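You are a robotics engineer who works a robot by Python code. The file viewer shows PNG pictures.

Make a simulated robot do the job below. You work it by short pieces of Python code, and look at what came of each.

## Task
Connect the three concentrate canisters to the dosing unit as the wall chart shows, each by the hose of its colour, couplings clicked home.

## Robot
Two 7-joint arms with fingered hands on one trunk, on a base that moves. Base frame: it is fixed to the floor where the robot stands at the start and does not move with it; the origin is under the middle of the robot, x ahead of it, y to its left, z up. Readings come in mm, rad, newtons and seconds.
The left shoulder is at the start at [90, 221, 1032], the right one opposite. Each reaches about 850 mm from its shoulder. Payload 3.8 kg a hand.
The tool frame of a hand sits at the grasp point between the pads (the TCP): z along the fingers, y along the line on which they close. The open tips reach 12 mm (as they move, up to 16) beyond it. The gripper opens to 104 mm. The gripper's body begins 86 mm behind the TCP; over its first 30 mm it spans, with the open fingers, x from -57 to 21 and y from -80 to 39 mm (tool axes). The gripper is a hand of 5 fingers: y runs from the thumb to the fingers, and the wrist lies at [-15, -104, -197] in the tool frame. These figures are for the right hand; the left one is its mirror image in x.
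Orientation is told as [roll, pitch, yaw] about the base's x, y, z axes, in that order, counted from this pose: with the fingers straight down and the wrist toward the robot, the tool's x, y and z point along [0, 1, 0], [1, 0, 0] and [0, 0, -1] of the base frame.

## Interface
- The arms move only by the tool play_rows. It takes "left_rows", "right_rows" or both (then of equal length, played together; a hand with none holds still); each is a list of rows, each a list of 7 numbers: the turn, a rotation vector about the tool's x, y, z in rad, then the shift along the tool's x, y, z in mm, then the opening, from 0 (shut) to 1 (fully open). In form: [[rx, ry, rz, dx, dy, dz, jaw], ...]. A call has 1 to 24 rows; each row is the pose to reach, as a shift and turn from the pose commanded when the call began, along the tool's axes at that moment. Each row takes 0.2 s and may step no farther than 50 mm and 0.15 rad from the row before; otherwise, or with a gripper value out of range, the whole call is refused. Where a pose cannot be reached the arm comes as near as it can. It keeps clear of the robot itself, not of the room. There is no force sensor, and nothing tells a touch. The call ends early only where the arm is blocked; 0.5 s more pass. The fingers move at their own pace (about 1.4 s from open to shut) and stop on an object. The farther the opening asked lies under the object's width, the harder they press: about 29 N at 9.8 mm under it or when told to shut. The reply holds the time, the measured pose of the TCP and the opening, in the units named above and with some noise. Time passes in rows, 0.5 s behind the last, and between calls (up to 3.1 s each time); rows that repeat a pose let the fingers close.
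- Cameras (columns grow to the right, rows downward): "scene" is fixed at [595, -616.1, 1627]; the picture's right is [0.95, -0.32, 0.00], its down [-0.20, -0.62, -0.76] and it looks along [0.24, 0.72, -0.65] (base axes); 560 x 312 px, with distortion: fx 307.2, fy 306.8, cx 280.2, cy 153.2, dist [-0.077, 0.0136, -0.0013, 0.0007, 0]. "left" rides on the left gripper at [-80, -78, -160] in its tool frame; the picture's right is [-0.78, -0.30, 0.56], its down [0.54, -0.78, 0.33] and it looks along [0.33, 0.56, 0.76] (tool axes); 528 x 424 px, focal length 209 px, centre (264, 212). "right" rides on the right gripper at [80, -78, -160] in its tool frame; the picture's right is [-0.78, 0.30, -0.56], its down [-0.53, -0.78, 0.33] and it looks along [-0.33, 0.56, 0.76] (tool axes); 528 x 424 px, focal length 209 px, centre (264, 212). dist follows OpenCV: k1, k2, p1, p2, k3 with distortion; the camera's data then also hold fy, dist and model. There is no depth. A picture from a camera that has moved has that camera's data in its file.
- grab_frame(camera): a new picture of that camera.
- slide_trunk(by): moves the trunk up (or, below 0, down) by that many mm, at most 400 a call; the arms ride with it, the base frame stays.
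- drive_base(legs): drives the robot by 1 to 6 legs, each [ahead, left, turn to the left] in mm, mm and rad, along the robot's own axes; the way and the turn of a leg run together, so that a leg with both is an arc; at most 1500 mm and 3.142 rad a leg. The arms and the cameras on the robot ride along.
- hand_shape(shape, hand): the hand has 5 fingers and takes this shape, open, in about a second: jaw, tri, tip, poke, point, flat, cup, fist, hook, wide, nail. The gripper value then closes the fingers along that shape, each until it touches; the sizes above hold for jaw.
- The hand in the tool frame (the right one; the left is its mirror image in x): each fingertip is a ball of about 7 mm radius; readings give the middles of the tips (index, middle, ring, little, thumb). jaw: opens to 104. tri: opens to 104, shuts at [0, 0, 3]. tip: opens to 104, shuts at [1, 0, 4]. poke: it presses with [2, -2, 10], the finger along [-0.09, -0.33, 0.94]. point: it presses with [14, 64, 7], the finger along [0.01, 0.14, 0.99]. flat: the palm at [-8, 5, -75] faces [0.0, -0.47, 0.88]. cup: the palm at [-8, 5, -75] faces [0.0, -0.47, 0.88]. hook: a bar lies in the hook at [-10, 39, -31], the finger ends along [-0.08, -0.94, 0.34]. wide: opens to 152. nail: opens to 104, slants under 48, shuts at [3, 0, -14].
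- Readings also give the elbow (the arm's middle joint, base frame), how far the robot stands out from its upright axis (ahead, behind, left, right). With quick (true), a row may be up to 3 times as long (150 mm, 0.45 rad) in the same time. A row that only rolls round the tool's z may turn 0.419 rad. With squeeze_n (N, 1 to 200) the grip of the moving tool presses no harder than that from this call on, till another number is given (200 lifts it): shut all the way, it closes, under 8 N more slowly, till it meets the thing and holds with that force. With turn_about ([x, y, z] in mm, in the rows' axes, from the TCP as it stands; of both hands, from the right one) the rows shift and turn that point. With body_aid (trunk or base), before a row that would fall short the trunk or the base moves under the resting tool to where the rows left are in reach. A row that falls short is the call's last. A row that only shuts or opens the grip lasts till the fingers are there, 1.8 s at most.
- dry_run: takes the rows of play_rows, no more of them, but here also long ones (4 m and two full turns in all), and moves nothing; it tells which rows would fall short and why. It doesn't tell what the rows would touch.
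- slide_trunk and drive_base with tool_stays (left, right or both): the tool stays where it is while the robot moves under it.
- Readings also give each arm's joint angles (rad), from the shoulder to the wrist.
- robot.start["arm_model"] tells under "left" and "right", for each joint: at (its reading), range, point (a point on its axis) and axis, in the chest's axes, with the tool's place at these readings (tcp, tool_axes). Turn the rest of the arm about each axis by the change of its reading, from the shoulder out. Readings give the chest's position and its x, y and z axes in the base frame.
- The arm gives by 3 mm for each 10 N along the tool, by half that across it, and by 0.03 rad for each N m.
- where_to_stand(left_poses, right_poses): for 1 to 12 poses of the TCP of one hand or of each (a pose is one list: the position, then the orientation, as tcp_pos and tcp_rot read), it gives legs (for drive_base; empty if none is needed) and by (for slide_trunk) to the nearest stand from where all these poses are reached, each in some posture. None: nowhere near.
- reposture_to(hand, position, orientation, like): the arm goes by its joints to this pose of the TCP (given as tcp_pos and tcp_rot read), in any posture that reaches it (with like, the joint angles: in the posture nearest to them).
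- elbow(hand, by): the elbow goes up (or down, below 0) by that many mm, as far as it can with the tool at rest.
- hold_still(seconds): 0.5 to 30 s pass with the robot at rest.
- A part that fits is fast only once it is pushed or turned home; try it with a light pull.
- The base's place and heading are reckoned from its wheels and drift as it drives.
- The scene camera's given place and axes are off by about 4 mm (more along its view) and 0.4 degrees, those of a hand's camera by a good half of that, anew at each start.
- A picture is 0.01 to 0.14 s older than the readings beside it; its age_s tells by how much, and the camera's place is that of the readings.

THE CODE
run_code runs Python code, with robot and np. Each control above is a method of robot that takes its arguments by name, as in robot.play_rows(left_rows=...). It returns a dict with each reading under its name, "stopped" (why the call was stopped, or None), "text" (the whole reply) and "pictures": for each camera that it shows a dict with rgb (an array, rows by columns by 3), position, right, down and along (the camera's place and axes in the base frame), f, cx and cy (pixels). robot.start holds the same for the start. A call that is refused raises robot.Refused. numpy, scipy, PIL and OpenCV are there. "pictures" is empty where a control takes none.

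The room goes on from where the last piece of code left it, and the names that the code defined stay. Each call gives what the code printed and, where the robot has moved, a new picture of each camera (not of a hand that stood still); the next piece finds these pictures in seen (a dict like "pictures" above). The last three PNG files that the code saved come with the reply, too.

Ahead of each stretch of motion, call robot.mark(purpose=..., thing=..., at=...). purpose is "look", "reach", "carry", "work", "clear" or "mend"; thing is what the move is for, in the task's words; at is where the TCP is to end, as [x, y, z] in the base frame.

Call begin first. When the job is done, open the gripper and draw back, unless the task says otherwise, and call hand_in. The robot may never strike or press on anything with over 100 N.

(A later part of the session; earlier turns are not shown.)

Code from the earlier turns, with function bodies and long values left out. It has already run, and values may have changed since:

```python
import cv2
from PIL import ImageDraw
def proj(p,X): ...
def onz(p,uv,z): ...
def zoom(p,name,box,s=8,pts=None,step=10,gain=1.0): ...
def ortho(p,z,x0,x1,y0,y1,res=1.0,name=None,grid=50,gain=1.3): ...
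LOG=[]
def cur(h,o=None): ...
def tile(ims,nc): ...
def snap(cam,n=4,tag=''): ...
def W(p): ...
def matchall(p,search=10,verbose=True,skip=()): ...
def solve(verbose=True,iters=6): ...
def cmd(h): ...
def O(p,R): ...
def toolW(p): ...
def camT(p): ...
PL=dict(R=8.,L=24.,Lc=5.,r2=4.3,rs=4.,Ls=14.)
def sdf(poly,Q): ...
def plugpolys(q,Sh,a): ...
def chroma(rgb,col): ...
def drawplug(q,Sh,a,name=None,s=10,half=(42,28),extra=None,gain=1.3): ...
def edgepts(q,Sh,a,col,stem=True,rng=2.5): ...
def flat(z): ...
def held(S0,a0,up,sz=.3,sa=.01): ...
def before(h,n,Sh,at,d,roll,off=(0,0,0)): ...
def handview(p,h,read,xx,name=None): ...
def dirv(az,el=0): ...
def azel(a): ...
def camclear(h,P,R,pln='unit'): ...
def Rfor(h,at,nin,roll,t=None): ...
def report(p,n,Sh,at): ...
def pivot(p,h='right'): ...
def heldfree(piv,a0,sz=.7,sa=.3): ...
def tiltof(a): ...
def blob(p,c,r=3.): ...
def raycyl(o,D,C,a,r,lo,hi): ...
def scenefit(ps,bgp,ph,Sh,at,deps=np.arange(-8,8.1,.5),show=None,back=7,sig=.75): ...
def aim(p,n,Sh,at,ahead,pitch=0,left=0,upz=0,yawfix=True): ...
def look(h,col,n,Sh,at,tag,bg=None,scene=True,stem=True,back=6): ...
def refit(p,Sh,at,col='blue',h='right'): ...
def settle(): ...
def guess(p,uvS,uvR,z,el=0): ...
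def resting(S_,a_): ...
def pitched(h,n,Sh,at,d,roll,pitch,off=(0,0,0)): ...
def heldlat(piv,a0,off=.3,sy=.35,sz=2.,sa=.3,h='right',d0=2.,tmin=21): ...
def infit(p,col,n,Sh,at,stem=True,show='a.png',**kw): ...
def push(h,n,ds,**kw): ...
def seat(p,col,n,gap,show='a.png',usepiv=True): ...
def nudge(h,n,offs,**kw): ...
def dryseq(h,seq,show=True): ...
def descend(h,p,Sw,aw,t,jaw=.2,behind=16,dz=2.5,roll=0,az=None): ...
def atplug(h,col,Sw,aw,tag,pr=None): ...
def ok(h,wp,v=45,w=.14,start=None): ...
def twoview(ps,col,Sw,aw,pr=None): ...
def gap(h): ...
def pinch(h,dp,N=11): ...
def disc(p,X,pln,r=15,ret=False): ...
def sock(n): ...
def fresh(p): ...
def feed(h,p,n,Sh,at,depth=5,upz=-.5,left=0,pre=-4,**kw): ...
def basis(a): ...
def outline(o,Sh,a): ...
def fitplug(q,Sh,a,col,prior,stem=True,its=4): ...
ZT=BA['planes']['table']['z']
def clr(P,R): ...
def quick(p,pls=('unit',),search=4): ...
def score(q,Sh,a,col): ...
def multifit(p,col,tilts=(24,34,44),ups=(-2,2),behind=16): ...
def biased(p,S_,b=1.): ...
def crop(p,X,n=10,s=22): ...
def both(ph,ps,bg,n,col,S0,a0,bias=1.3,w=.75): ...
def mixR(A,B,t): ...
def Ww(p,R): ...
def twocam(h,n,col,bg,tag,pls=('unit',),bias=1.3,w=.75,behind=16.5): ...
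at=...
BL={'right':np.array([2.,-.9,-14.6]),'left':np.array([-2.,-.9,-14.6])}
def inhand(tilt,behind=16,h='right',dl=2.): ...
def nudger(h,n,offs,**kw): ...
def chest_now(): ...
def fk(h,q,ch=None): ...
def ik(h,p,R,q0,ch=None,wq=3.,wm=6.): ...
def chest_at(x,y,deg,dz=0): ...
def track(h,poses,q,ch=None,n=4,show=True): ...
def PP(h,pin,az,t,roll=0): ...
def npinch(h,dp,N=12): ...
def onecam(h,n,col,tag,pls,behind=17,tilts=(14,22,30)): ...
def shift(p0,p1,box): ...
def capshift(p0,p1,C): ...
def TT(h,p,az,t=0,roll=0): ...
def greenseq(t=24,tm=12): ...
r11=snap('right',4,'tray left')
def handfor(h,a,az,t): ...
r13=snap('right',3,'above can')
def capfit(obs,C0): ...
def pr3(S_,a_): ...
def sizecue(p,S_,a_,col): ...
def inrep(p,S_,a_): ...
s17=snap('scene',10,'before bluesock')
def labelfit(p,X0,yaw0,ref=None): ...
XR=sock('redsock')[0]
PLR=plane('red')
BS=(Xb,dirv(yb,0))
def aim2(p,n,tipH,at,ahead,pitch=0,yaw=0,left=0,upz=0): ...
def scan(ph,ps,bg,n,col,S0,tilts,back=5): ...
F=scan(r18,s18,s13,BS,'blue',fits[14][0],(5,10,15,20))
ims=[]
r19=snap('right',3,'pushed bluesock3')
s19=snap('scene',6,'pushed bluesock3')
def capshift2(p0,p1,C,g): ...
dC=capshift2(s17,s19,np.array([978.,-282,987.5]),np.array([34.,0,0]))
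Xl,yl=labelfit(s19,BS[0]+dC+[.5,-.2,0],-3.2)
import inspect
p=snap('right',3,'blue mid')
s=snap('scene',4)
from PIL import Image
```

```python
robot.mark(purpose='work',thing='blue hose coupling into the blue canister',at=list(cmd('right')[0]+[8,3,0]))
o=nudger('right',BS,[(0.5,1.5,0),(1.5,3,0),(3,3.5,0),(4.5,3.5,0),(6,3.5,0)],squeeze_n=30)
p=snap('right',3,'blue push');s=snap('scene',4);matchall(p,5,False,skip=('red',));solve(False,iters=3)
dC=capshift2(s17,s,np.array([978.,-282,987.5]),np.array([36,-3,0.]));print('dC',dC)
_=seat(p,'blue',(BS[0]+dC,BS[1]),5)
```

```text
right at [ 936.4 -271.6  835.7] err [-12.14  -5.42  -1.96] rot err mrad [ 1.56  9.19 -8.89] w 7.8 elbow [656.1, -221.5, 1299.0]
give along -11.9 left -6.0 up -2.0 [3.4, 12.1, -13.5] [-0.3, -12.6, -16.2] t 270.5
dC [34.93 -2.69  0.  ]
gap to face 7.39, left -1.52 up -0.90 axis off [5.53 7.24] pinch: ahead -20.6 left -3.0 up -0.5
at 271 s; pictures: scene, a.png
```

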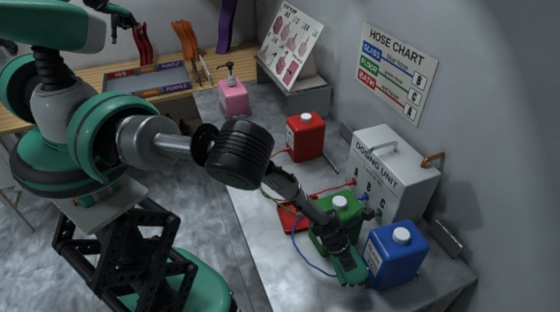

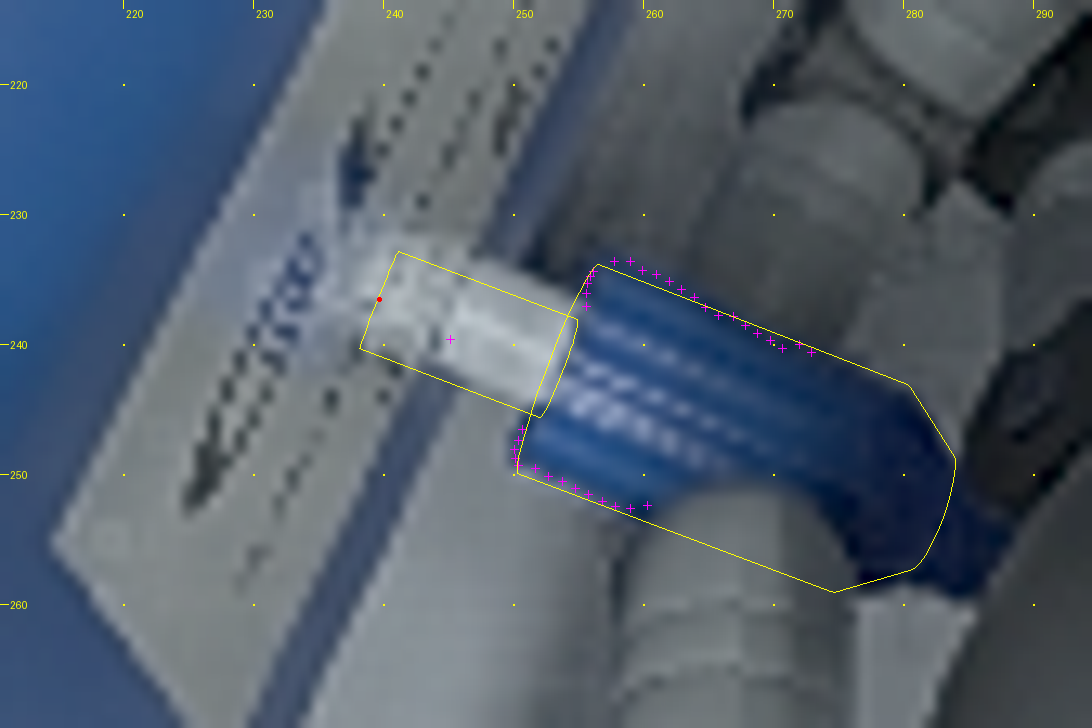

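```python
P,R=toolW(p);print('tcp',P,R.round(2));q=W(p);print('cam',q['position'])
print('green cap shift',capshift2(s17,s,np.array([913.,-138,987.5]),np.zeros(3)))
for t in p['read']['right_fingertips']: print(P+R@np.array(t))
X=BS[0]+dC;nin=BS[1]
pts=np.array([proj(q,X+nin*k) for k in (-40,-30,-20,-10,0,7,14)]);print(pts)
zoom(p,'a.png',(200,170,340,300),s=8,pts=pts,gain=1.6)
zoom(s,'b.png',(320,210,430,300),s=11,gain=1.6)
print([ (x['i'],x['tag'],x['cam']) for x in LOG[-24:]])
print(p['read'].keys())
```

```text
tcp [ 932.15 -280.38  835.92] [[ 0.9   0.03  0.42]
 [-0.07 -0.98  0.21]
 [ 0.42 -0.22 -0.88]]
cam [ 934.82 -241.52 1031.39]
green cap shift [0.28 0.08 0.  ]
[ 929.82 -295.22  846.63]
[ 898.76 -289.87  884.88]
[ 881.29 -288.69  883.43]
[ 867.89 -287.72  884.35]
[ 924.67 -271.41  852.79]
[[286.87 258.94]
 [276.34 254.07]
 [265.88 249.23]
 [255.48 244.42]
 [245.14 239.64]
 [237.94 236.31]
 [230.78 232.99]]
[(162, 'above can', 'right'), (163, 'above can', 'scene'), (164, 'hover blue end', 'right'), (165, 'hover blue end', 'scene'), (166, 'at blue end', 'right'), (167, 'pinch blue end', 'right'), (168, 'before bluesock', 'right'), (169, 'before bluesock', 'scene'), (170, 'before bluesock', 'right'), (171, 'before bluesock', 'scene'), (172, 'before bluesock2', 'right'), (173, 'before bluesock2', 'scene'), (174, 'in bluesock', 'right'), (175, 'in bluesock', 'scene'), (176, 'pushed bluesock', 'right'), (177, 'pushed bluesock', 'scene'), (178, 'pushed bluesock2', 'right'), (179, 'pushed bluesock2', 'scene'), (180, 'pushed bluesock3', 'right'), (181, 'pushed bluesock3', 'scene'), (182, 'blue mid', 'right'), (183, '', 'scene'), (184, 'blue push', 'right'), (185, '', 'scene')]
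dict_keys(['stopped', 'time_s', 'left_tcp_pos', 'left_tcp_rot', 'left_gripper_width', 'left_shape', 'left_fingertips', 'left_joint angles', 'left_elbow', 'right_tcp_pos', 'right_tcp_rot', 'right_gripper_width', 'right_shape', 'right_fingertips', 'right_joint angles', 'right_elbow', "right joints allow a turn about the tool's z of", 'trunk travel left (down, up)', 'robot x, y, heading', 'stands out', 'chest position', 'chest axes'])
at 271 s; pictures: a.png, b.png
```

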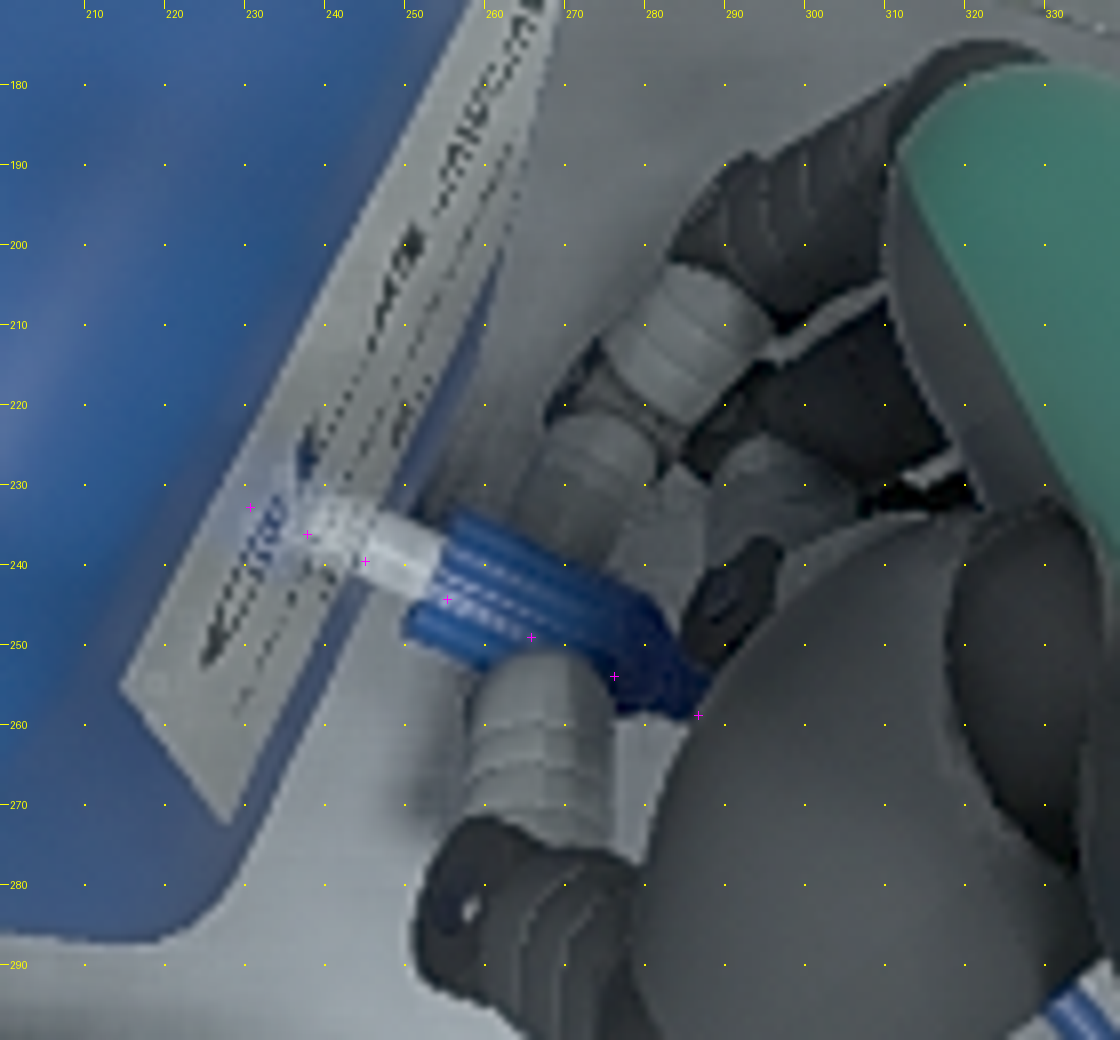

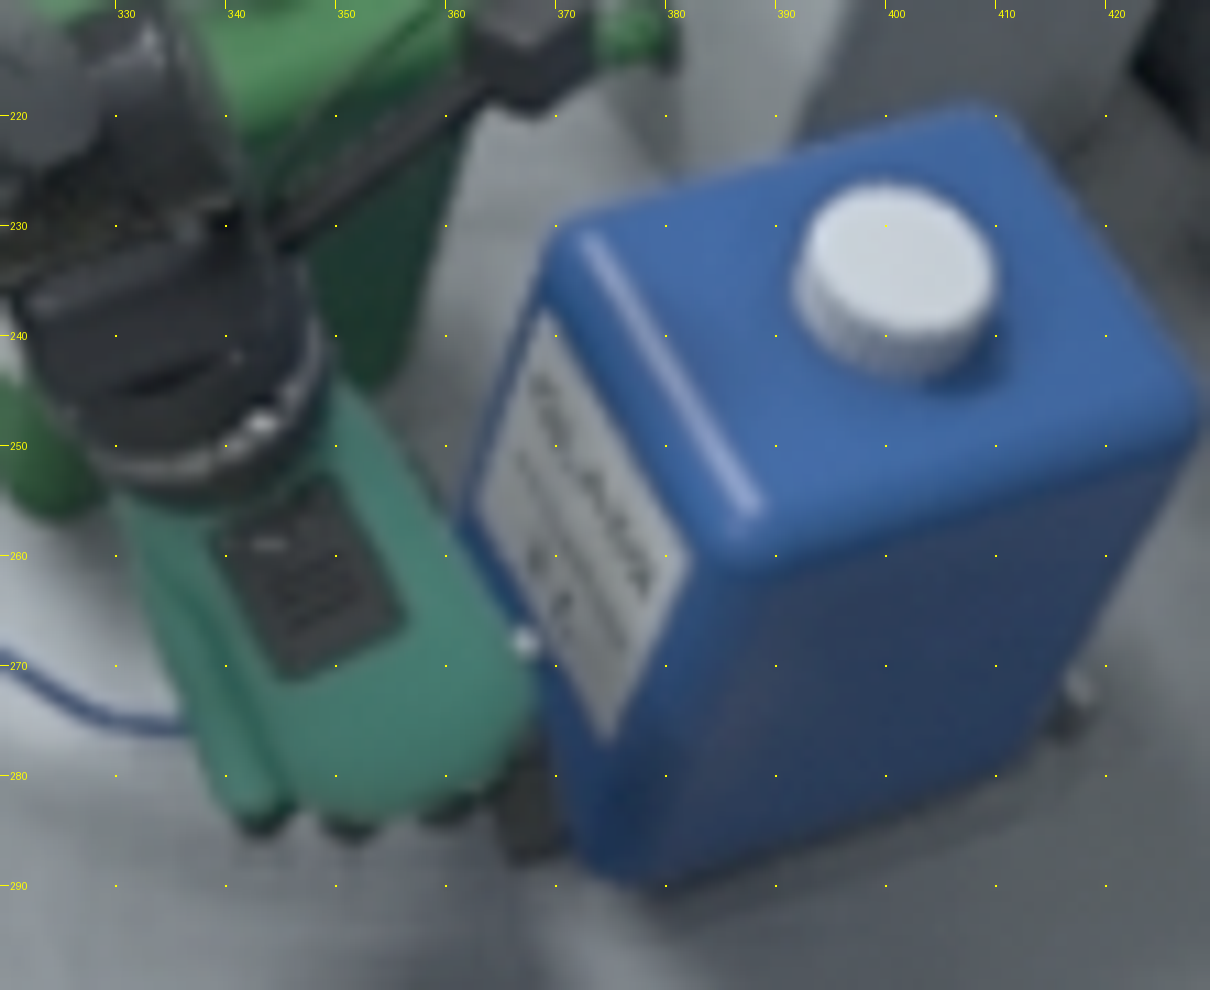

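```python
print(PL, BL)
for nme in ['Sh','at','S_','a_']:
    print(nme, globals().get(nme))
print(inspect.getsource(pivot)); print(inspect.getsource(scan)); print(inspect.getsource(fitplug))
for i in (168,170,172,174,176,178,180,182,184):
    pp=LOG[i];P,R=toolW(pp);t=pp['read']['right_fingertips']
    pv=P+R@pivot(pp,'right');d=pivot(pp,'right')-Sh;al=d@at;print(i,pp['tag'],pv,t[0],t[4],'piv rel axis',al,R@(d-al*at), 'axis',azel(R@at))
ims=[]
for i in (172,174,176,178,180,184):
    im=LOG[i]['rgb'][215:275,225:305];ims.append(np.clip(cv2.resize(im,None,fx=7,fy=7,interpolation=cv2.INTER_CUBIC)*1.6,0,255).astype(np.uint8))
Image.fromarray(np.vstack([np.hstack(ims[:3]),np.hstack(ims[3:])])).save('a.png')
```

```text
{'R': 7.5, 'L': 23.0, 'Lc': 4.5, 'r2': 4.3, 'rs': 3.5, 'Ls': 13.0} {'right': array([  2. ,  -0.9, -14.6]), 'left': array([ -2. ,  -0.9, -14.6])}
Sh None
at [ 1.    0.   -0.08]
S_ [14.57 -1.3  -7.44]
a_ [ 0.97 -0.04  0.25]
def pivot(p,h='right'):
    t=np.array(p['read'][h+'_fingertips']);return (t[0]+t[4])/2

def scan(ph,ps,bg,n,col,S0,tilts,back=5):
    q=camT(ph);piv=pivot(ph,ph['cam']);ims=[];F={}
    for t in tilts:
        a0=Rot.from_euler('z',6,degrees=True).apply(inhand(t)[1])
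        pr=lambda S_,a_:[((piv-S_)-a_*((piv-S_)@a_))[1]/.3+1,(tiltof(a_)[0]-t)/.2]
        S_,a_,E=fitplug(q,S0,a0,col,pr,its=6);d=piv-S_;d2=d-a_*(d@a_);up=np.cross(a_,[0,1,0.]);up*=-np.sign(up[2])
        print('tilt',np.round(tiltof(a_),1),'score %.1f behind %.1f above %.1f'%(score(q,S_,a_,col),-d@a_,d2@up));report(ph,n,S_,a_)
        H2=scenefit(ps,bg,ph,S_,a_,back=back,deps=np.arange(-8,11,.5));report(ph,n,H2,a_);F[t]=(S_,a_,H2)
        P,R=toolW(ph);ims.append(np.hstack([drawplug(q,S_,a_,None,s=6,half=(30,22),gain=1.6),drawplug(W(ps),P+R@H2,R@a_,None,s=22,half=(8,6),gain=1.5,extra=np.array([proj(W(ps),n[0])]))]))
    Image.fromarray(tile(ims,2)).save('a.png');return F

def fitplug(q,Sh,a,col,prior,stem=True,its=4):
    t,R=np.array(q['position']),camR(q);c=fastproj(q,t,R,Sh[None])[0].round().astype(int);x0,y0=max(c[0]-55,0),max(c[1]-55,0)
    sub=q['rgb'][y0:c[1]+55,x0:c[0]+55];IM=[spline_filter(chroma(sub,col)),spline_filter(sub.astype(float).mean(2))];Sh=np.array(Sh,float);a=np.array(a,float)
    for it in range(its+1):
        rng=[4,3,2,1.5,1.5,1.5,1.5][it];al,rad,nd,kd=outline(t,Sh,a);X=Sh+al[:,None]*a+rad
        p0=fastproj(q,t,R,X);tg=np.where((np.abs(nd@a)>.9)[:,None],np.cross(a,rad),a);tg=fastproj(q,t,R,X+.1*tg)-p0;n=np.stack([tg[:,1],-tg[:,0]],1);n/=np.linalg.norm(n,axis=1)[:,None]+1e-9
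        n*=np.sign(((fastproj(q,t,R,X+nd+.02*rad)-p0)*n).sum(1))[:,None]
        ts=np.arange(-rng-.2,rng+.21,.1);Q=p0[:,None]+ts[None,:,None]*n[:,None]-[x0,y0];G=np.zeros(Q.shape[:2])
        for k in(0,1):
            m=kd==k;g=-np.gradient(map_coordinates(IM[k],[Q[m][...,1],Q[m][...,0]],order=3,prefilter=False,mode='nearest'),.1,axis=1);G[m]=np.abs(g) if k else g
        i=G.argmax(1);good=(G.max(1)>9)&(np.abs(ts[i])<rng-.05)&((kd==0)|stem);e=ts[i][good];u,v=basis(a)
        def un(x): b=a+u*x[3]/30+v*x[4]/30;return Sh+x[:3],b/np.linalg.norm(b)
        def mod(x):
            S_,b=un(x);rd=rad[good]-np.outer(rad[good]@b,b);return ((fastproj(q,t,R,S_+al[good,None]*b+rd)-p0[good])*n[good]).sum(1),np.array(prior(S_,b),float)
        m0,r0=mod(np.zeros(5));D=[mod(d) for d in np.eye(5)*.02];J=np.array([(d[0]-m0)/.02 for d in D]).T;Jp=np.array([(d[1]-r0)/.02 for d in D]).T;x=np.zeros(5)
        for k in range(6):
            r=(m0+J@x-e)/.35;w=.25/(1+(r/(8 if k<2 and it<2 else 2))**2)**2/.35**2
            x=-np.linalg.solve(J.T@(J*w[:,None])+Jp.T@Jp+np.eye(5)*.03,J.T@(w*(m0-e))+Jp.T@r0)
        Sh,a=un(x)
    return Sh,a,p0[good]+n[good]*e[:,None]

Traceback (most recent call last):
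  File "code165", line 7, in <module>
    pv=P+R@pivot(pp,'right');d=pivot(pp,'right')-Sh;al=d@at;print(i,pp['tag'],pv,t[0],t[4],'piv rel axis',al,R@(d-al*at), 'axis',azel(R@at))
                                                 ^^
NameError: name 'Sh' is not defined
at 271 s; pictures: none, as the robot has not moved
```

```python
ks=[k for k in globals().keys() if not k.startswith('_')];print(ks[-60:])
print({k:[np.round(x,2) for x in v] for k,v in F.items()} if isinstance(globals().get('F'),dict) else None)
for i in (166,167,168,170,172,174,176,178,180,182,184):
    pp=LOG[i];P,R=toolW(pp);t=pp['read']['right_fingertips']
    pv=P+R@pivot(pp,'right');print(i,pp['tag'],pv,t[0],t[4],pp['read']['right_tcp_pos'],pp['read']['chest position'],pp['read']['right_joint angles'])
ims=[]
for i in (172,174,176,178,180,184):
    im=LOG[i]['rgb'][215:275,225:305];ims.append(np.clip(cv2.resize(im,None,fx=7,fy=7,interpolation=cv2.INTER_CUBIC)*1.6,0,255).astype(np.uint8))
Image.fromarray(np.vstack([np.hstack(ims[:3]),np.hstack(ims[3:])])).save('a.png')
```

```text
['Ph_', 's12', 'E0', 'handfor', 'azh', 'pin', 'Pg', 'q1', 'r13', 's13', 'Xb', 'u', 'Bc', 'Bt', 'capfit', 'Cb', 'Cg', 'Phov', 'mid', 'r14', 's14', 'qs', 'qr', 'pr3', 'dr', 'poly', 'sizecue', 'tag', 'P_', 'Hs', 'Ha', 'r15', 'inrep', 'r16', 'BS', 'r17', 's17', 'labelfit', 'XR', 'PLR', 'yb', 'Xs_', 'ys_', 'fits', 'd2', 'aim2', 'tipH', 'r18', 's18', 'scan', 'F', 'r19', 's19', 'nb', 'lb', 'Cc_', 'capshift2', 'Xl', 'yl', 'nme']
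{5: [array([18.32, -0.78, -7.27]), array([1.  , 0.03, 0.09]), array([18.47, -0.98, -7.67])], 10: [array([18.01, -0.06, -5.83]), array([0.98, 0.07, 0.17]), array([18.88, -1.25, -8.16])], 15: [array([17.81,  0.62, -4.45]), array([0.96, 0.11, 0.26]), array([19.33, -1.46, -8.55])], 20: [array([17.01,  1.24, -3.19]), array([0.93, 0.15, 0.34]), array([19.25, -1.81, -9.2 ])]}
166 at blue end [563.99   9.62 704.92] [2.2, 21.5, -14.9] [2.6, -21.9, -14.9] [576.6, 23.2, 693.2] [276.0, 120.3, 1240.6] [0.677, 1.344, -2.183, 1.847, 1.133, 0.689, -1.229]
167 pinch blue end [564.67   8.03 703.58] [3.4, 10.4, -13.1] [2.5, -14.2, -15.1] [576.4, 22.9, 693.1] [275.9, 120.2, 1240.6] [0.677, 1.344, -2.183, 1.847, 1.134, 0.689, -1.23]
168 before bluesock [ 864.85 -277.11  848.54] [3.5, 11.4, -13.6] [4.2, -13.8, -15.0] [873.1, -267.5, 835.2] [275.7, 120.4, 1240.0] [-0.178, 1.969, -0.965, 1.834, -2.473, 0.634, 0.33]
170 before bluesock [ 864.9  -276.96  848.23] [3.5, 11.4, -13.6] [4.2, -13.8, -15.0] [873.1, -267.5, 835.2] [275.7, 120.4, 1240.0] [-0.178, 1.969, -0.965, 1.834, -2.473, 0.634, 0.33]
172 before bluesock2 [ 876.91 -277.48  851.33] [3.0, 11.2, -12.9] [2.5, -14.2, -14.6] [884.2, -266.8, 836.9] [275.6, 120.5, 1240.0] [-0.305, 2.021, -0.857, 1.735, -2.114, 0.496, -0.073]
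174 in bluesock [ 884.89 -276.73  849.24] [3.0, 11.2, -12.9] [2.1, -13.7, -14.9] [893.0, -266.7, 835.2] [275.1, 120.5, 1240.0] [-0.326, 2.0, -0.819, 1.696, -2.07, 0.506, -0.129]
176 pushed bluesock [ 891.87 -279.29  849.37] [3.0, 11.2, -12.9] [0.8, -14.2, -14.7] [899.8, -269.4, 837.9] [274.5, 121.3, 1239.2] [-0.33, 1.995, -0.817, 1.688, -2.138, 0.499, -0.056]
178 pushed bluesock2 [ 905.32 -279.23  850.04] [3.0, 11.2, -12.9] [0.3, -13.1, -14.2] [914.6, -268.5, 837.1] [275.1, 121.4, 1239.0] [-0.311, 1.969, -0.808, 1.67, -2.211, 0.52, -0.003]
180 pushed bluesock3 [ 926.43 -283.43  848.68] [3.0, 11.2, -12.9] [0.3, -13.1, -14.2] [934.1, -272.7, 835.7] [272.8, 121.6, 1238.5] [-0.351, 1.916, -0.723, 1.573, -2.122, 0.532, -0.134]
182 blue mid [ 926.43 -283.43  848.68] [3.0, 11.2, -12.9] [0.3, -13.1, -14.2] [934.1, -272.7, 835.7] [272.8, 121.6, 1238.5] [-0.351, 1.916, -0.723, 1.573, -2.122, 0.532, -0.134]
184 blue push [ 927.24 -283.31  849.71] [3.4, 12.1, -13.5] [-0.3, -12.6, -16.2] [936.4, -271.6, 835.7] [271.2, 120.5, 1238.5] [-0.36, 1.902, -0.698, 1.555, -2.101, 0.546, -0.164]
at 271 s; pictures: a.png
```

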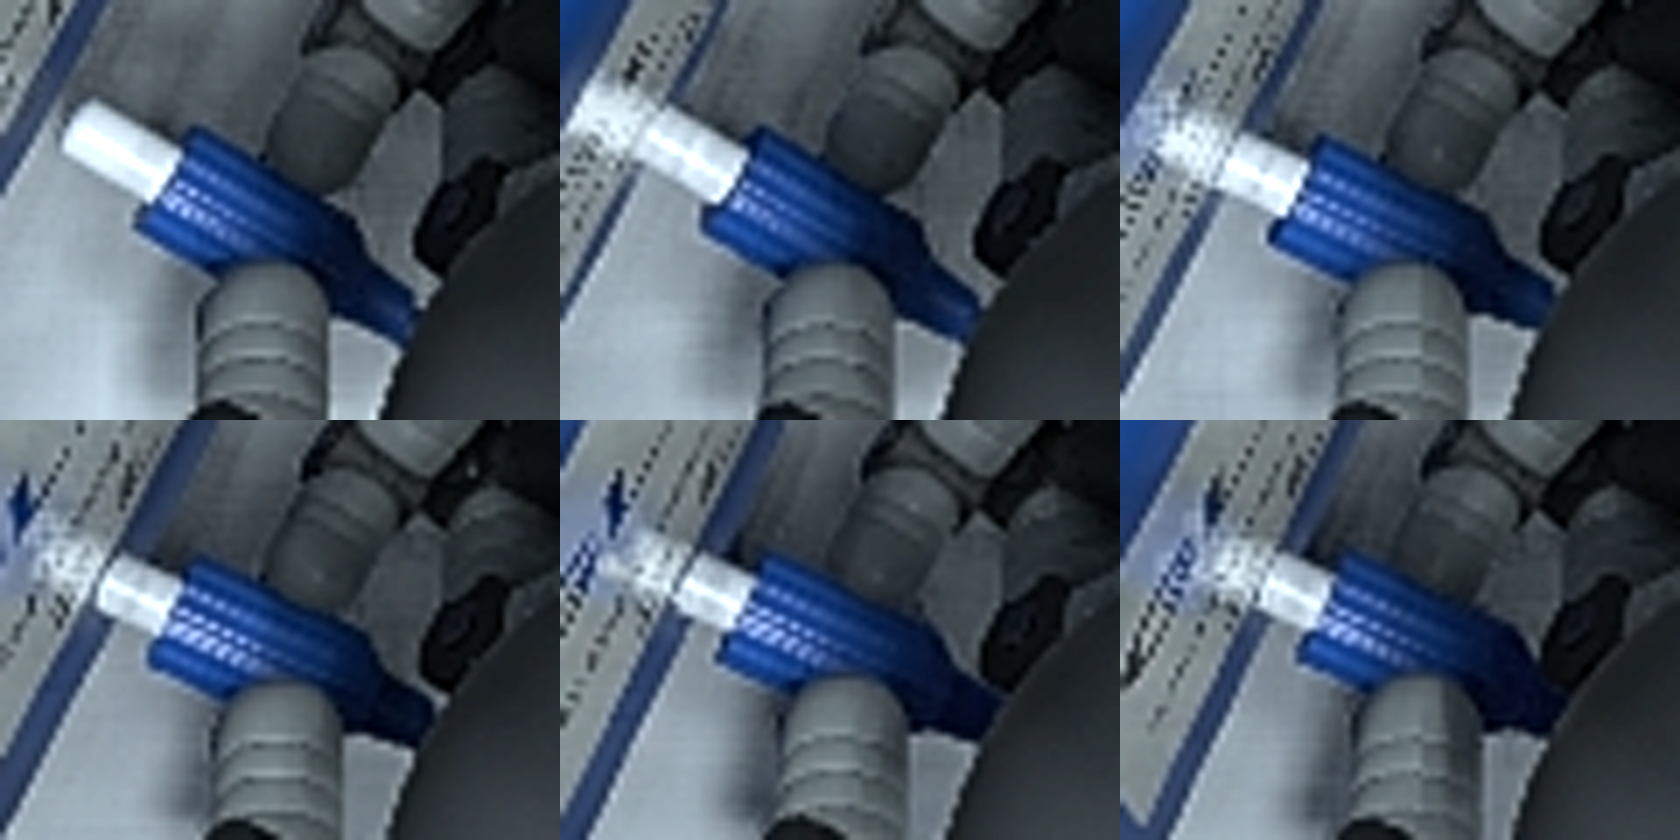

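```python
print([(x['i'],x['tag']) for x in LOG if x['cam']!='scene' and x['i']>40])
```

```text
[(42, 'at B'), (44, 'askew'), (46, 'laid down'), (48, 'regrip blue3'), (49, 'pinch blue3'), (50, 'before B'), (52, 'before B'), (53, 'in B'), (55, 'pushed B'), (56, 'pushed B'), (57, 'pushed B2'), (58, 'pull B'), (59, 'pull B'), (61, 'B clear'), (62, 'hover green'), (64, 'at green'), (65, 'pinch green'), (66, 'before C'), (68, 'find green'), (70, 'at green2'), (72, 'pinch green2'), (73, 'lift green2'), (74, 'before C'), (76, 'before C'), (77, 'in C'), (78, 'green fell'), (80, 'hover green3'), (81, 'at green3'), (83, 'before C'), (84, 'in C'), (85, 'at rim C'), (88, 'before C'), (90, 'in C'), (91, 'in C'), (93, 'pushed C'), (94, 'pushed C2'), (95, 'pull C'), (97, 'pull C'), (98, 'hover red'), (99, 'at red'), (101, 'before A'), (103, 'in A'), (105, 'red fell'), (106, 'hover red2'), (107, 'at red2'), (108, 'before A'), (110, 'in A'), (111, 'at A'), (113, 'in A'), (115, 'in A'), (117, 'regrip A'), (119, 'nail'), (121, 'at red3'), (122, 'pinch red3'), (123, 'before A'), (125, 'in A'), (126, 'in A'), (128, 'pushed A'), (129, 'pushed A2'), (130, 'pushed A3'), (131, 'unloaded A'), (132, 'pull A'), (134, 'hover red end'), (136, 'at red end'), (137, 'before redsock'), (138, 'before redsock'), (140, 'in redsock'), (142, 'pushed redsock'), (144, 'pushed redsock2'), (146, 'pushed redsock3'), (148, 'pushed redsock4'), (149, 'pull redsock'), (151, 'over tray'), (153, 'tray back'), (156, 'tray back'), (157, 'tray left'), (159, 'cap again'), (161, 'can back'), (162, 'above can'), (164, 'hover blue end'), (166, 'at blue end'), (167, 'pinch blue end'), (168, 'before bluesock'), (170, 'before bluesock'), (172, 'before bluesock2'), (174, 'in bluesock'), (176, 'pushed bluesock'), (178, 'pushed bluesock2'),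 (180, 'pushed bluesock3'), (182, 'blue mid'), (184, 'blue push')]
at 271 s; pictures: none, as the robot has not moved
```

```python
print(XR, PLR if not hasattr(PLR,'shape') else PLR.shape)
def freefit(pp,col,X,nin,g):
    q=W(pp);l_=np.cross([0,0,1.],nin)
    pr=lambda A,b:[(A+b*((X-A)@nin)/(b@nin)-X)[2]/.3]
    S_,a_,E=fitplug(q,X-nin*g,nin.copy(),col,pr,stem=False,its=5);P,R=toolW(pp);pv=P+R@pivot(pp,pp['cam'])-X
    print(pp['i'],pp['tag'],'gap %.1f left %.1f'%((X-S_)@nin,(S_-X)@l_),azel(a_)-azel(nin),'pinch %.1f %.1f %.1f'%(pv@nin,pv@l_,pv[2]),pp['read'][pp['cam']+'_fingertips'][0],pp['read'][pp['cam']+'_fingertips'][4],'n',len(E))
    return drawplug(q,S_,a_,None,s=7,half=(36,26),extra=E,gain=1.6)
ims=[]
for i,g in((55,6),(57,1),(58,1)): ims.append(freefit(LOG[i],'blue',*sock('B'),g))
for i,g in((128,7),(129,4),(130,1),(131,1)): ims.append(freefit(LOG[i],'red',*sock('A'),g))
for i,j,g,g0 in((174,175,11,0),(176,177,9,3),(178,179,8,15),(180,181,7,35),(184,185,7,35)):
    d=capshift2(s17,LOG[j],np.array([978.,-282,987.5]),np.array([g0,0,0.]));print(d);ims.append(freefit(LOG[i],'blue',BS[0]+d,BS[1],g))
Image.fromarray(tile(ims,3)).save('a.png')
```

```text
[914.68 275.68 850.36] {'P': array([914.72, 274.72, 846.  ]), 'n': array([-1.  , -0.04,  0.  ]), 'u': array([ 0.04, -1.  ,  0.  ]), 'v': array([ 0.,  0., -1.])}
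55 pushed B gap 6.5 left -0.8 [ 2.79 -2.26] pinch -21.2 -2.3 -0.6 [1.5, 12.4, 4.1] [-3.6, -11.4, 1.9] n 41
57 pushed B2 gap 0.4 left -0.1 [-2.34 -5.18] pinch -15.5 0.2 -0.0 [1.5, 12.4, 4.1] [-1.5, -11.6, 1.7] n 41
58 pull B gap 0.6 left -0.1 [-4.93 -9.14] pinch -15.5 0.9 -0.9 [1.2, 11.8, 5.5] [1.3, -13.2, 3.9] n 42
128 pushed A gap 7.3 left -1.3 [ 1.36 -0.85] pinch -20.4 -1.5 2.2 [3.6, 13.5, -12.4] [-0.3, -12.1, -15.4] n 40
129 pushed A2 gap 4.2 left -0.9 [2.88 0.79] pinch -13.0 -0.3 1.6 [2.6, 13.7, -13.4] [1.8, -11.8, -15.5] n 36
130 pushed A3 gap 1.0 left -1.4 [ 1.59 -1.23] pinch -10.7 -0.6 2.5 [2.6, 13.7, -13.4] [0.3, -11.1, -16.7] n 13
131 unloaded A gap -0.7 left -0.7 [-3.48 -2.65] pinch -9.9 1.2 2.5 [2.6, 13.7, -13.4] [1.7, -11.4, -16.3] n 36
[0.06 0.03 0.  ]
174 in bluesock gap 12.9 left 1.5 [-2.85  6.08] pinch -28.3 0.5 -1.0 [3.0, 11.2, -12.9] [2.1, -13.7, -14.9] n 33
[ 3.44 -0.05  0.  ]
176 pushed bluesock gap 9.8 left -0.5 [ 0.84 10.88] pinch -24.5 -1.8 -0.8 [3.0, 11.2, -12.9] [0.8, -14.2, -14.7] n 37
[16.6  -0.34  0.  ]
178 pushed bluesock2 gap 8.5 left 0.2 [ 1.98 11.22] pinch -24.3 -1.5 -0.2 [3.0, 11.2, -12.9] [0.3, -13.1, -14.2] n 39
[34.95 -2.7   0.  ]
180 pushed bluesock3 gap 6.8 left -2.1 [0.47 7.51] pinch -21.4 -3.1 -1.5 [3.0, 11.2, -12.9] [0.3, -13.1, -14.2] n 36
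[34.92 -2.7   0.  ]
184 blue push gap 6.8 left -2.1 [0.16 2.19] pinch -20.6 -3.0 -0.5 [3.4, 12.1, -13.5] [-0.3, -12.6, -16.2] n 36
at 271 s; pictures: a.png
```

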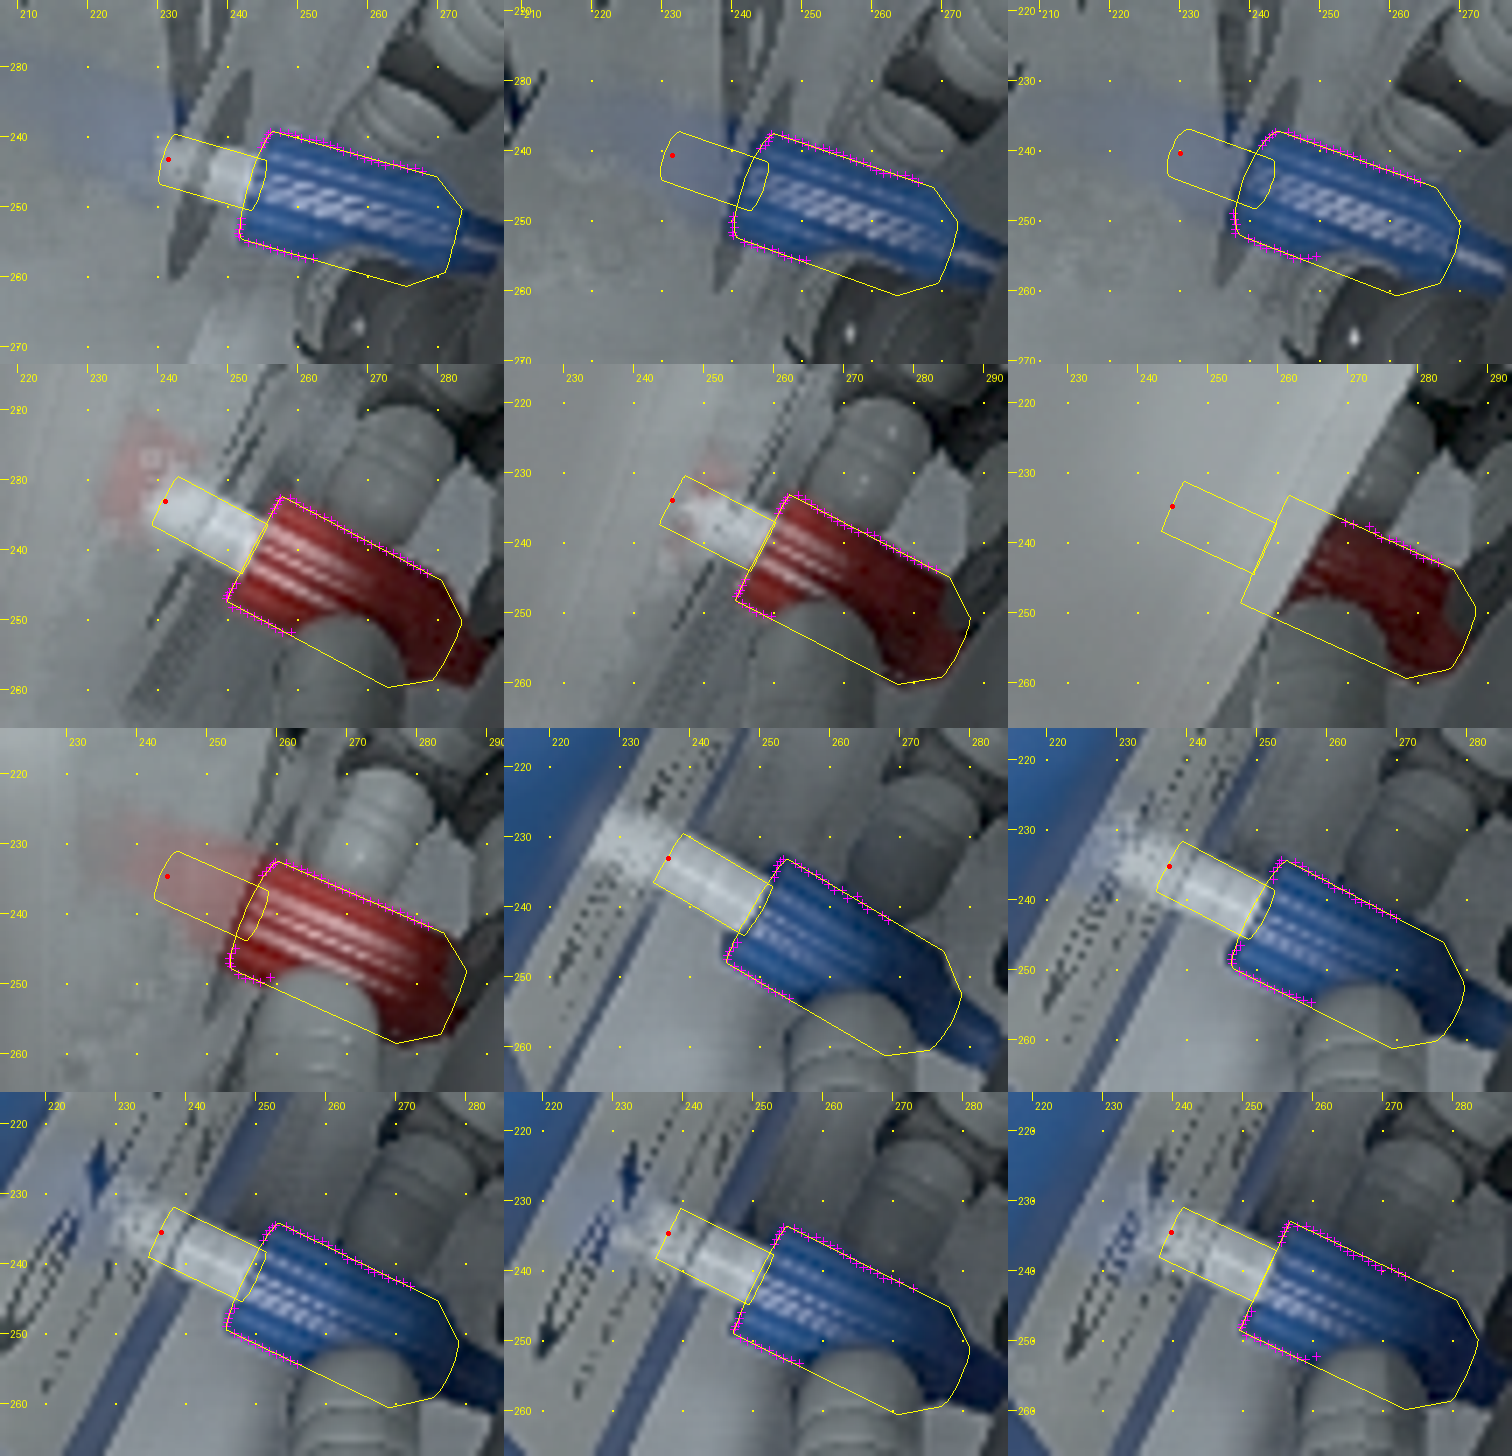

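```python
o=nudger('right',BS,[(0,-.3,1.2),(0.3,-.6,2.3),(1,-.6,2.5),(1.5,-.6,2.5)],squeeze_n=30)
p=snap('right',3,'blue push2');s=snap('scene',4);matchall(p,5,False,skip=('red',));solve(False,iters=3)
dC=capshift2(s17,s,np.array([978.,-282,987.5]),np.array([36,-3,0.]));print('dC',dC)
im=freefit(p,'blue',BS[0]+dC,BS[1],5);Image.fromarray(cv2.resize(im,None,fx=2,fy=2)).save('a.png')
```

```text
right at [ 937.5 -272.7  836.2] err [-12.51  -5.85  -3.96] rot err mrad [ 0.52 10.13 -9.68] w 7.7 elbow [656.1, -221.5, 1299.0]
give along -12.2 left -6.4 up -4.0 [3.4, 12.1, -13.5] [-1.0, -12.5, -15.9] t 271.5
dC [34.95 -2.71  0.  ]
186 blue push2 gap 5.9 left -0.9 [2.62 6.65] pinch -19.7 -1.9 -0.3 [3.4, 12.1, -13.5] [-1.0, -12.5, -15.9] n 35
at 272 s; pictures: scene, a.png
```

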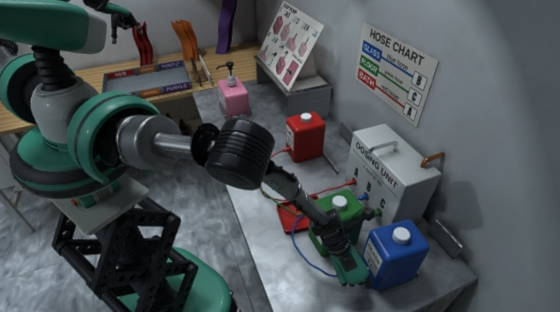

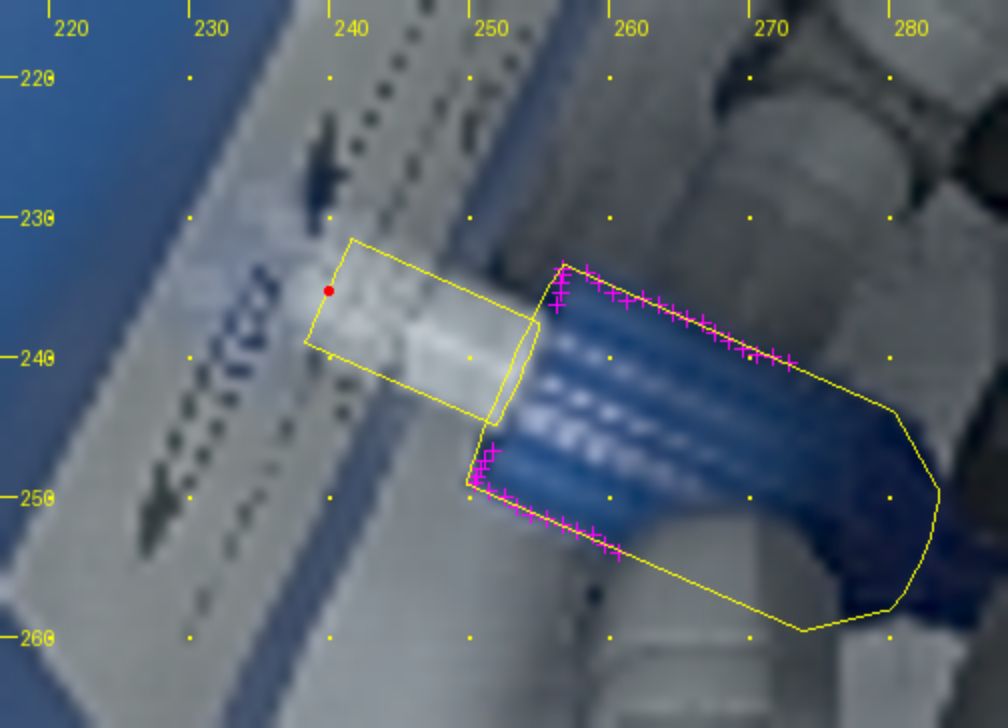

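```python
for i in (123,125,126,128,129,130,131,138,140,142,144,146,148,168,170,172,174,176,178,180,184,186):
    pp=LOG[i];P,R=toolW(pp);h=pp['cam'];pv=P+R@pivot(pp,h);x=R[:,0]*(1 if h=='right' else -1)
    print(i,pp['tag'],'tcpW',P,'raw',pp['read'][h+'_tcp_pos'],'pinch',pv,'x azel',azel(x),'y z %.2f'%R[2,1],'chest',pp['read']['chest position'])
ims=[]
for i in (140,142,144,146,148):
    im=LOG[i]['rgb'][215:275,223:303];ims.append(np.clip(cv2.resize(im,None,fx=7,fy=7,interpolation=cv2.INTER_CUBIC)*1.6,0,255).astype(np.uint8))
ims.append(np.clip(cv2.resize(p['rgb'][215:275,225:305],None,fx=7,fy=7,interpolation=cv2.INTER_CUBIC)*1.6,0,255).astype(np.uint8))
Image.fromarray(tile(ims,3)).save('a.png')
```

```text
123 before A tcpW [1043.18   22.48  835.58] raw [1047.7, 31.9, 835.7] pinch [1037.57   25.32  849.73] x azel [ 9.9 32.5] y z 0.17 chest [291.7, 132.8, 1168.5]
125 in A tcpW [1050.05   24.72  835.75] raw [1052.3, 33.3, 836.1] pinch [1046.7    26.84  850.47] x azel [15.85 20.37] y z 0.14 chest [290.1, 132.4, 1169.1]
126 in A tcpW [1050.05   24.72  835.75] raw [1052.3, 33.3, 836.1] pinch [1046.7    26.84  850.47] x azel [15.85 20.37] y z 0.14 chest [290.1, 132.4, 1169.1]
128 pushed A tcpW [1055.45   24.35  838.51] raw [1057.8, 33.3, 839.2] pinch [1051.89   24.87  852.06] x azel [15.64 20.44] y z 0.14 chest [288.5, 130.8, 1169.4]
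129 pushed A2 tcpW [1062.36   26.14  837.21] raw [1063.7, 36.0, 836.2] pinch [1059.15   26.58  851.5 ] x azel [15.38 20.46] y z 0.14 chest [288.5, 130.3, 1169.4]
130 pushed A3 tcpW [1065.49   26.21  837.74] raw [1068.2, 36.4, 836.3] pinch [1061.51   26.42  852.38] x azel [11.66 20.25] y z 0.14 chest [287.2, 130.8, 1169.3]
131 unloaded A tcpW [1067.69   28.08  838.43] raw [1068.5, 36.6, 836.5] pinch [1062.11   28.25  852.41] x azel [13.74 29.33] y z 0.15 chest [290.2, 132.3, 1168.7]
138 before redsock tcpW [881.25 272.28 835.44] raw [882.7, 280.7, 835.5] pinch [878.44 272.94 849.94] x azel [ 0.72 25.63] y z -0.06 chest [291.6, 133.2, 1169.0]
140 in redsock tcpW [889.42 274.05 836.93] raw [889.6, 283.7, 837.3] pinch [887.08 274.85 851.5 ] x azel [-2.84 23.98] y z -0.06 chest [291.4, 133.2, 1169.0]
142 pushed redsock tcpW [897.13 274.92 838.28] raw [898.8, 283.7, 836.8] pinch [892.52 275.38 852.2 ] x azel [-2.73 28.  ] y z -0.07 chest [288.7, 131.5, 1167.9]
144 pushed redsock2 tcpW [903.44 273.37 836.2 ] raw [903.7, 281.4, 836.8] pinch [897.37 272.66 849.35] x azel [-2.94 29.36] y z -0.07 chest [287.0, 131.7, 1169.2]
146 pushed redsock3 tcpW [907.33 274.28 836.86] raw [908.4, 281.9, 836.8] pinch [900.8  273.82 850.4 ] x azel [-3.01 29.47] y z -0.07 chest [287.1, 131.7, 1169.2]
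148 pushed redsock4 tcpW [907.44 274.3  836.88] raw [908.4, 282.0, 836.8] pinch [900.93 273.84 850.43] x azel [-2.96 29.4 ] y z -0.07 chest [287.4, 131.7, 1169.2]
168 before bluesock tcpW [ 868.47 -275.41  834.23] raw [873.1, -267.5, 835.2] pinch [ 864.85 -277.11  848.54] x azel [-8.48 28.3 ] y z -0.21 chest [275.7, 120.4, 1240.0]
170 before bluesock tcpW [ 868.53 -275.25  833.93] raw [873.1, -267.5, 835.2] pinch [ 864.9  -276.96  848.23] x azel [-8.54 28.33] y z -0.21 chest [275.7, 120.4, 1240.0]
172 before bluesock2 tcpW [ 879.11 -275.81  837.5 ] raw [884.2, -266.8, 836.9] pinch [ 876.91 -277.48  851.33] x azel [-3.72 19.93] y z -0.22 chest [275.6, 120.5, 1240.0]
174 in bluesock tcpW [ 887.33 -274.8   835.4 ] raw [893.0, -266.7, 835.2] pinch [ 884.89 -276.73  849.24] x azel [-3.84 19.93] y z -0.22 chest [275.1, 120.5, 1240.0]
176 pushed bluesock tcpW [ 895.41 -277.69  835.91] raw [899.8, -269.4, 837.9] pinch [ 891.87 -279.29  849.37] x azel [-3.8  22.11] y z -0.22 chest [274.5, 121.3, 1239.2]
178 pushed bluesock2 tcpW [ 909.57 -277.2   837.19] raw [914.6, -268.5, 837.1] pinch [ 905.32 -279.23  850.04] x azel [-3.83 24.74] y z -0.22 chest [275.1, 121.4, 1239.0]
180 pushed bluesock3 tcpW [ 930.72 -281.41  835.84] raw [934.1, -272.7, 835.7] pinch [ 926.43 -283.43  848.68] x azel [-3.8  24.91] y z -0.22 chest [272.8, 121.6, 1238.5]
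184 blue push tcpW [ 932.15 -280.38  835.92] raw [936.4, -271.6, 835.7] pinch [ 927.24 -283.31  849.71] x azel [-4.33 24.84] y z -0.22 chest [271.2, 120.5, 1238.5]
186 blue push2 tcpW [ 933.37 -279.3   836.39] raw [937.5, -272.7, 836.2] pinch [ 928.24 -282.25  849.9 ] x azel [-4.23 24.7 ] y z -0.22 chest [272.2, 120.2, 1238.3]
at 272 s; pictures: a.png
```

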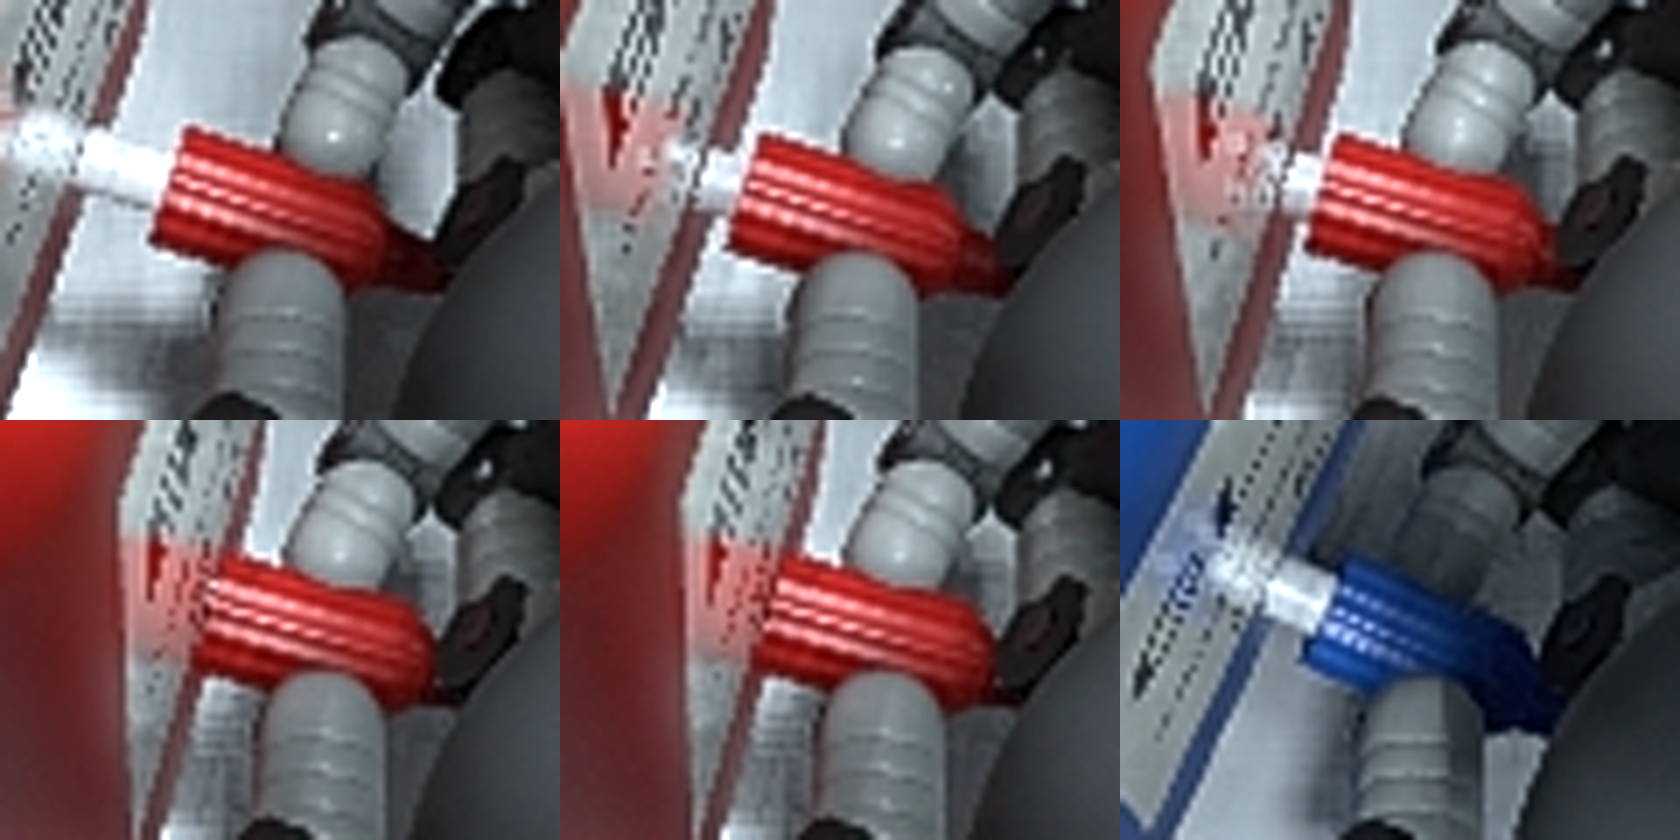

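```python
o=nudger('right',BS,[(0,-.3,-1.8),(0.3,-.6,-3.5),(1.5,-.6,-3.8),(3,-.6,-3.8)],squeeze_n=30)
p=snap('right',3,'blue push3');s=snap('scene',4);matchall(p,5,False,skip=('red',));solve(False,iters=3)
dC=capshift2(s17,s,np.array([978.,-282,987.5]),np.array([36,-3,0.]));print('dC',dC,o['chest position'])
im=freefit(p,'blue',BS[0]+dC,BS[1],4);Image.fromarray(cv2.resize(im,None,fx=2,fy=2)).save('a.png')
```

```text
right at [ 939.8 -272.5  835.5] err [-13.18  -4.91  -0.86] rot err mrad [ -0.42   9.11 -12.9 ] w 8.4 elbow [655.2, -224.6, 1293.4]
give along -12.9 left -5.5 up -0.9 [3.4, 12.1, -13.5] [-1.7, -11.3, -17.7] t 272.6
dC [34.91 -2.74  0.  ] [271.9, 121.3, 1238.6]
188 blue push3 gap 6.3 left -2.8 [0.36 0.45] pinch -18.7 -4.3 -0.8 [3.4, 12.1, -13.5] [-1.7, -11.3, -17.7] n 31
at 273 s; pictures: scene, a.png
```

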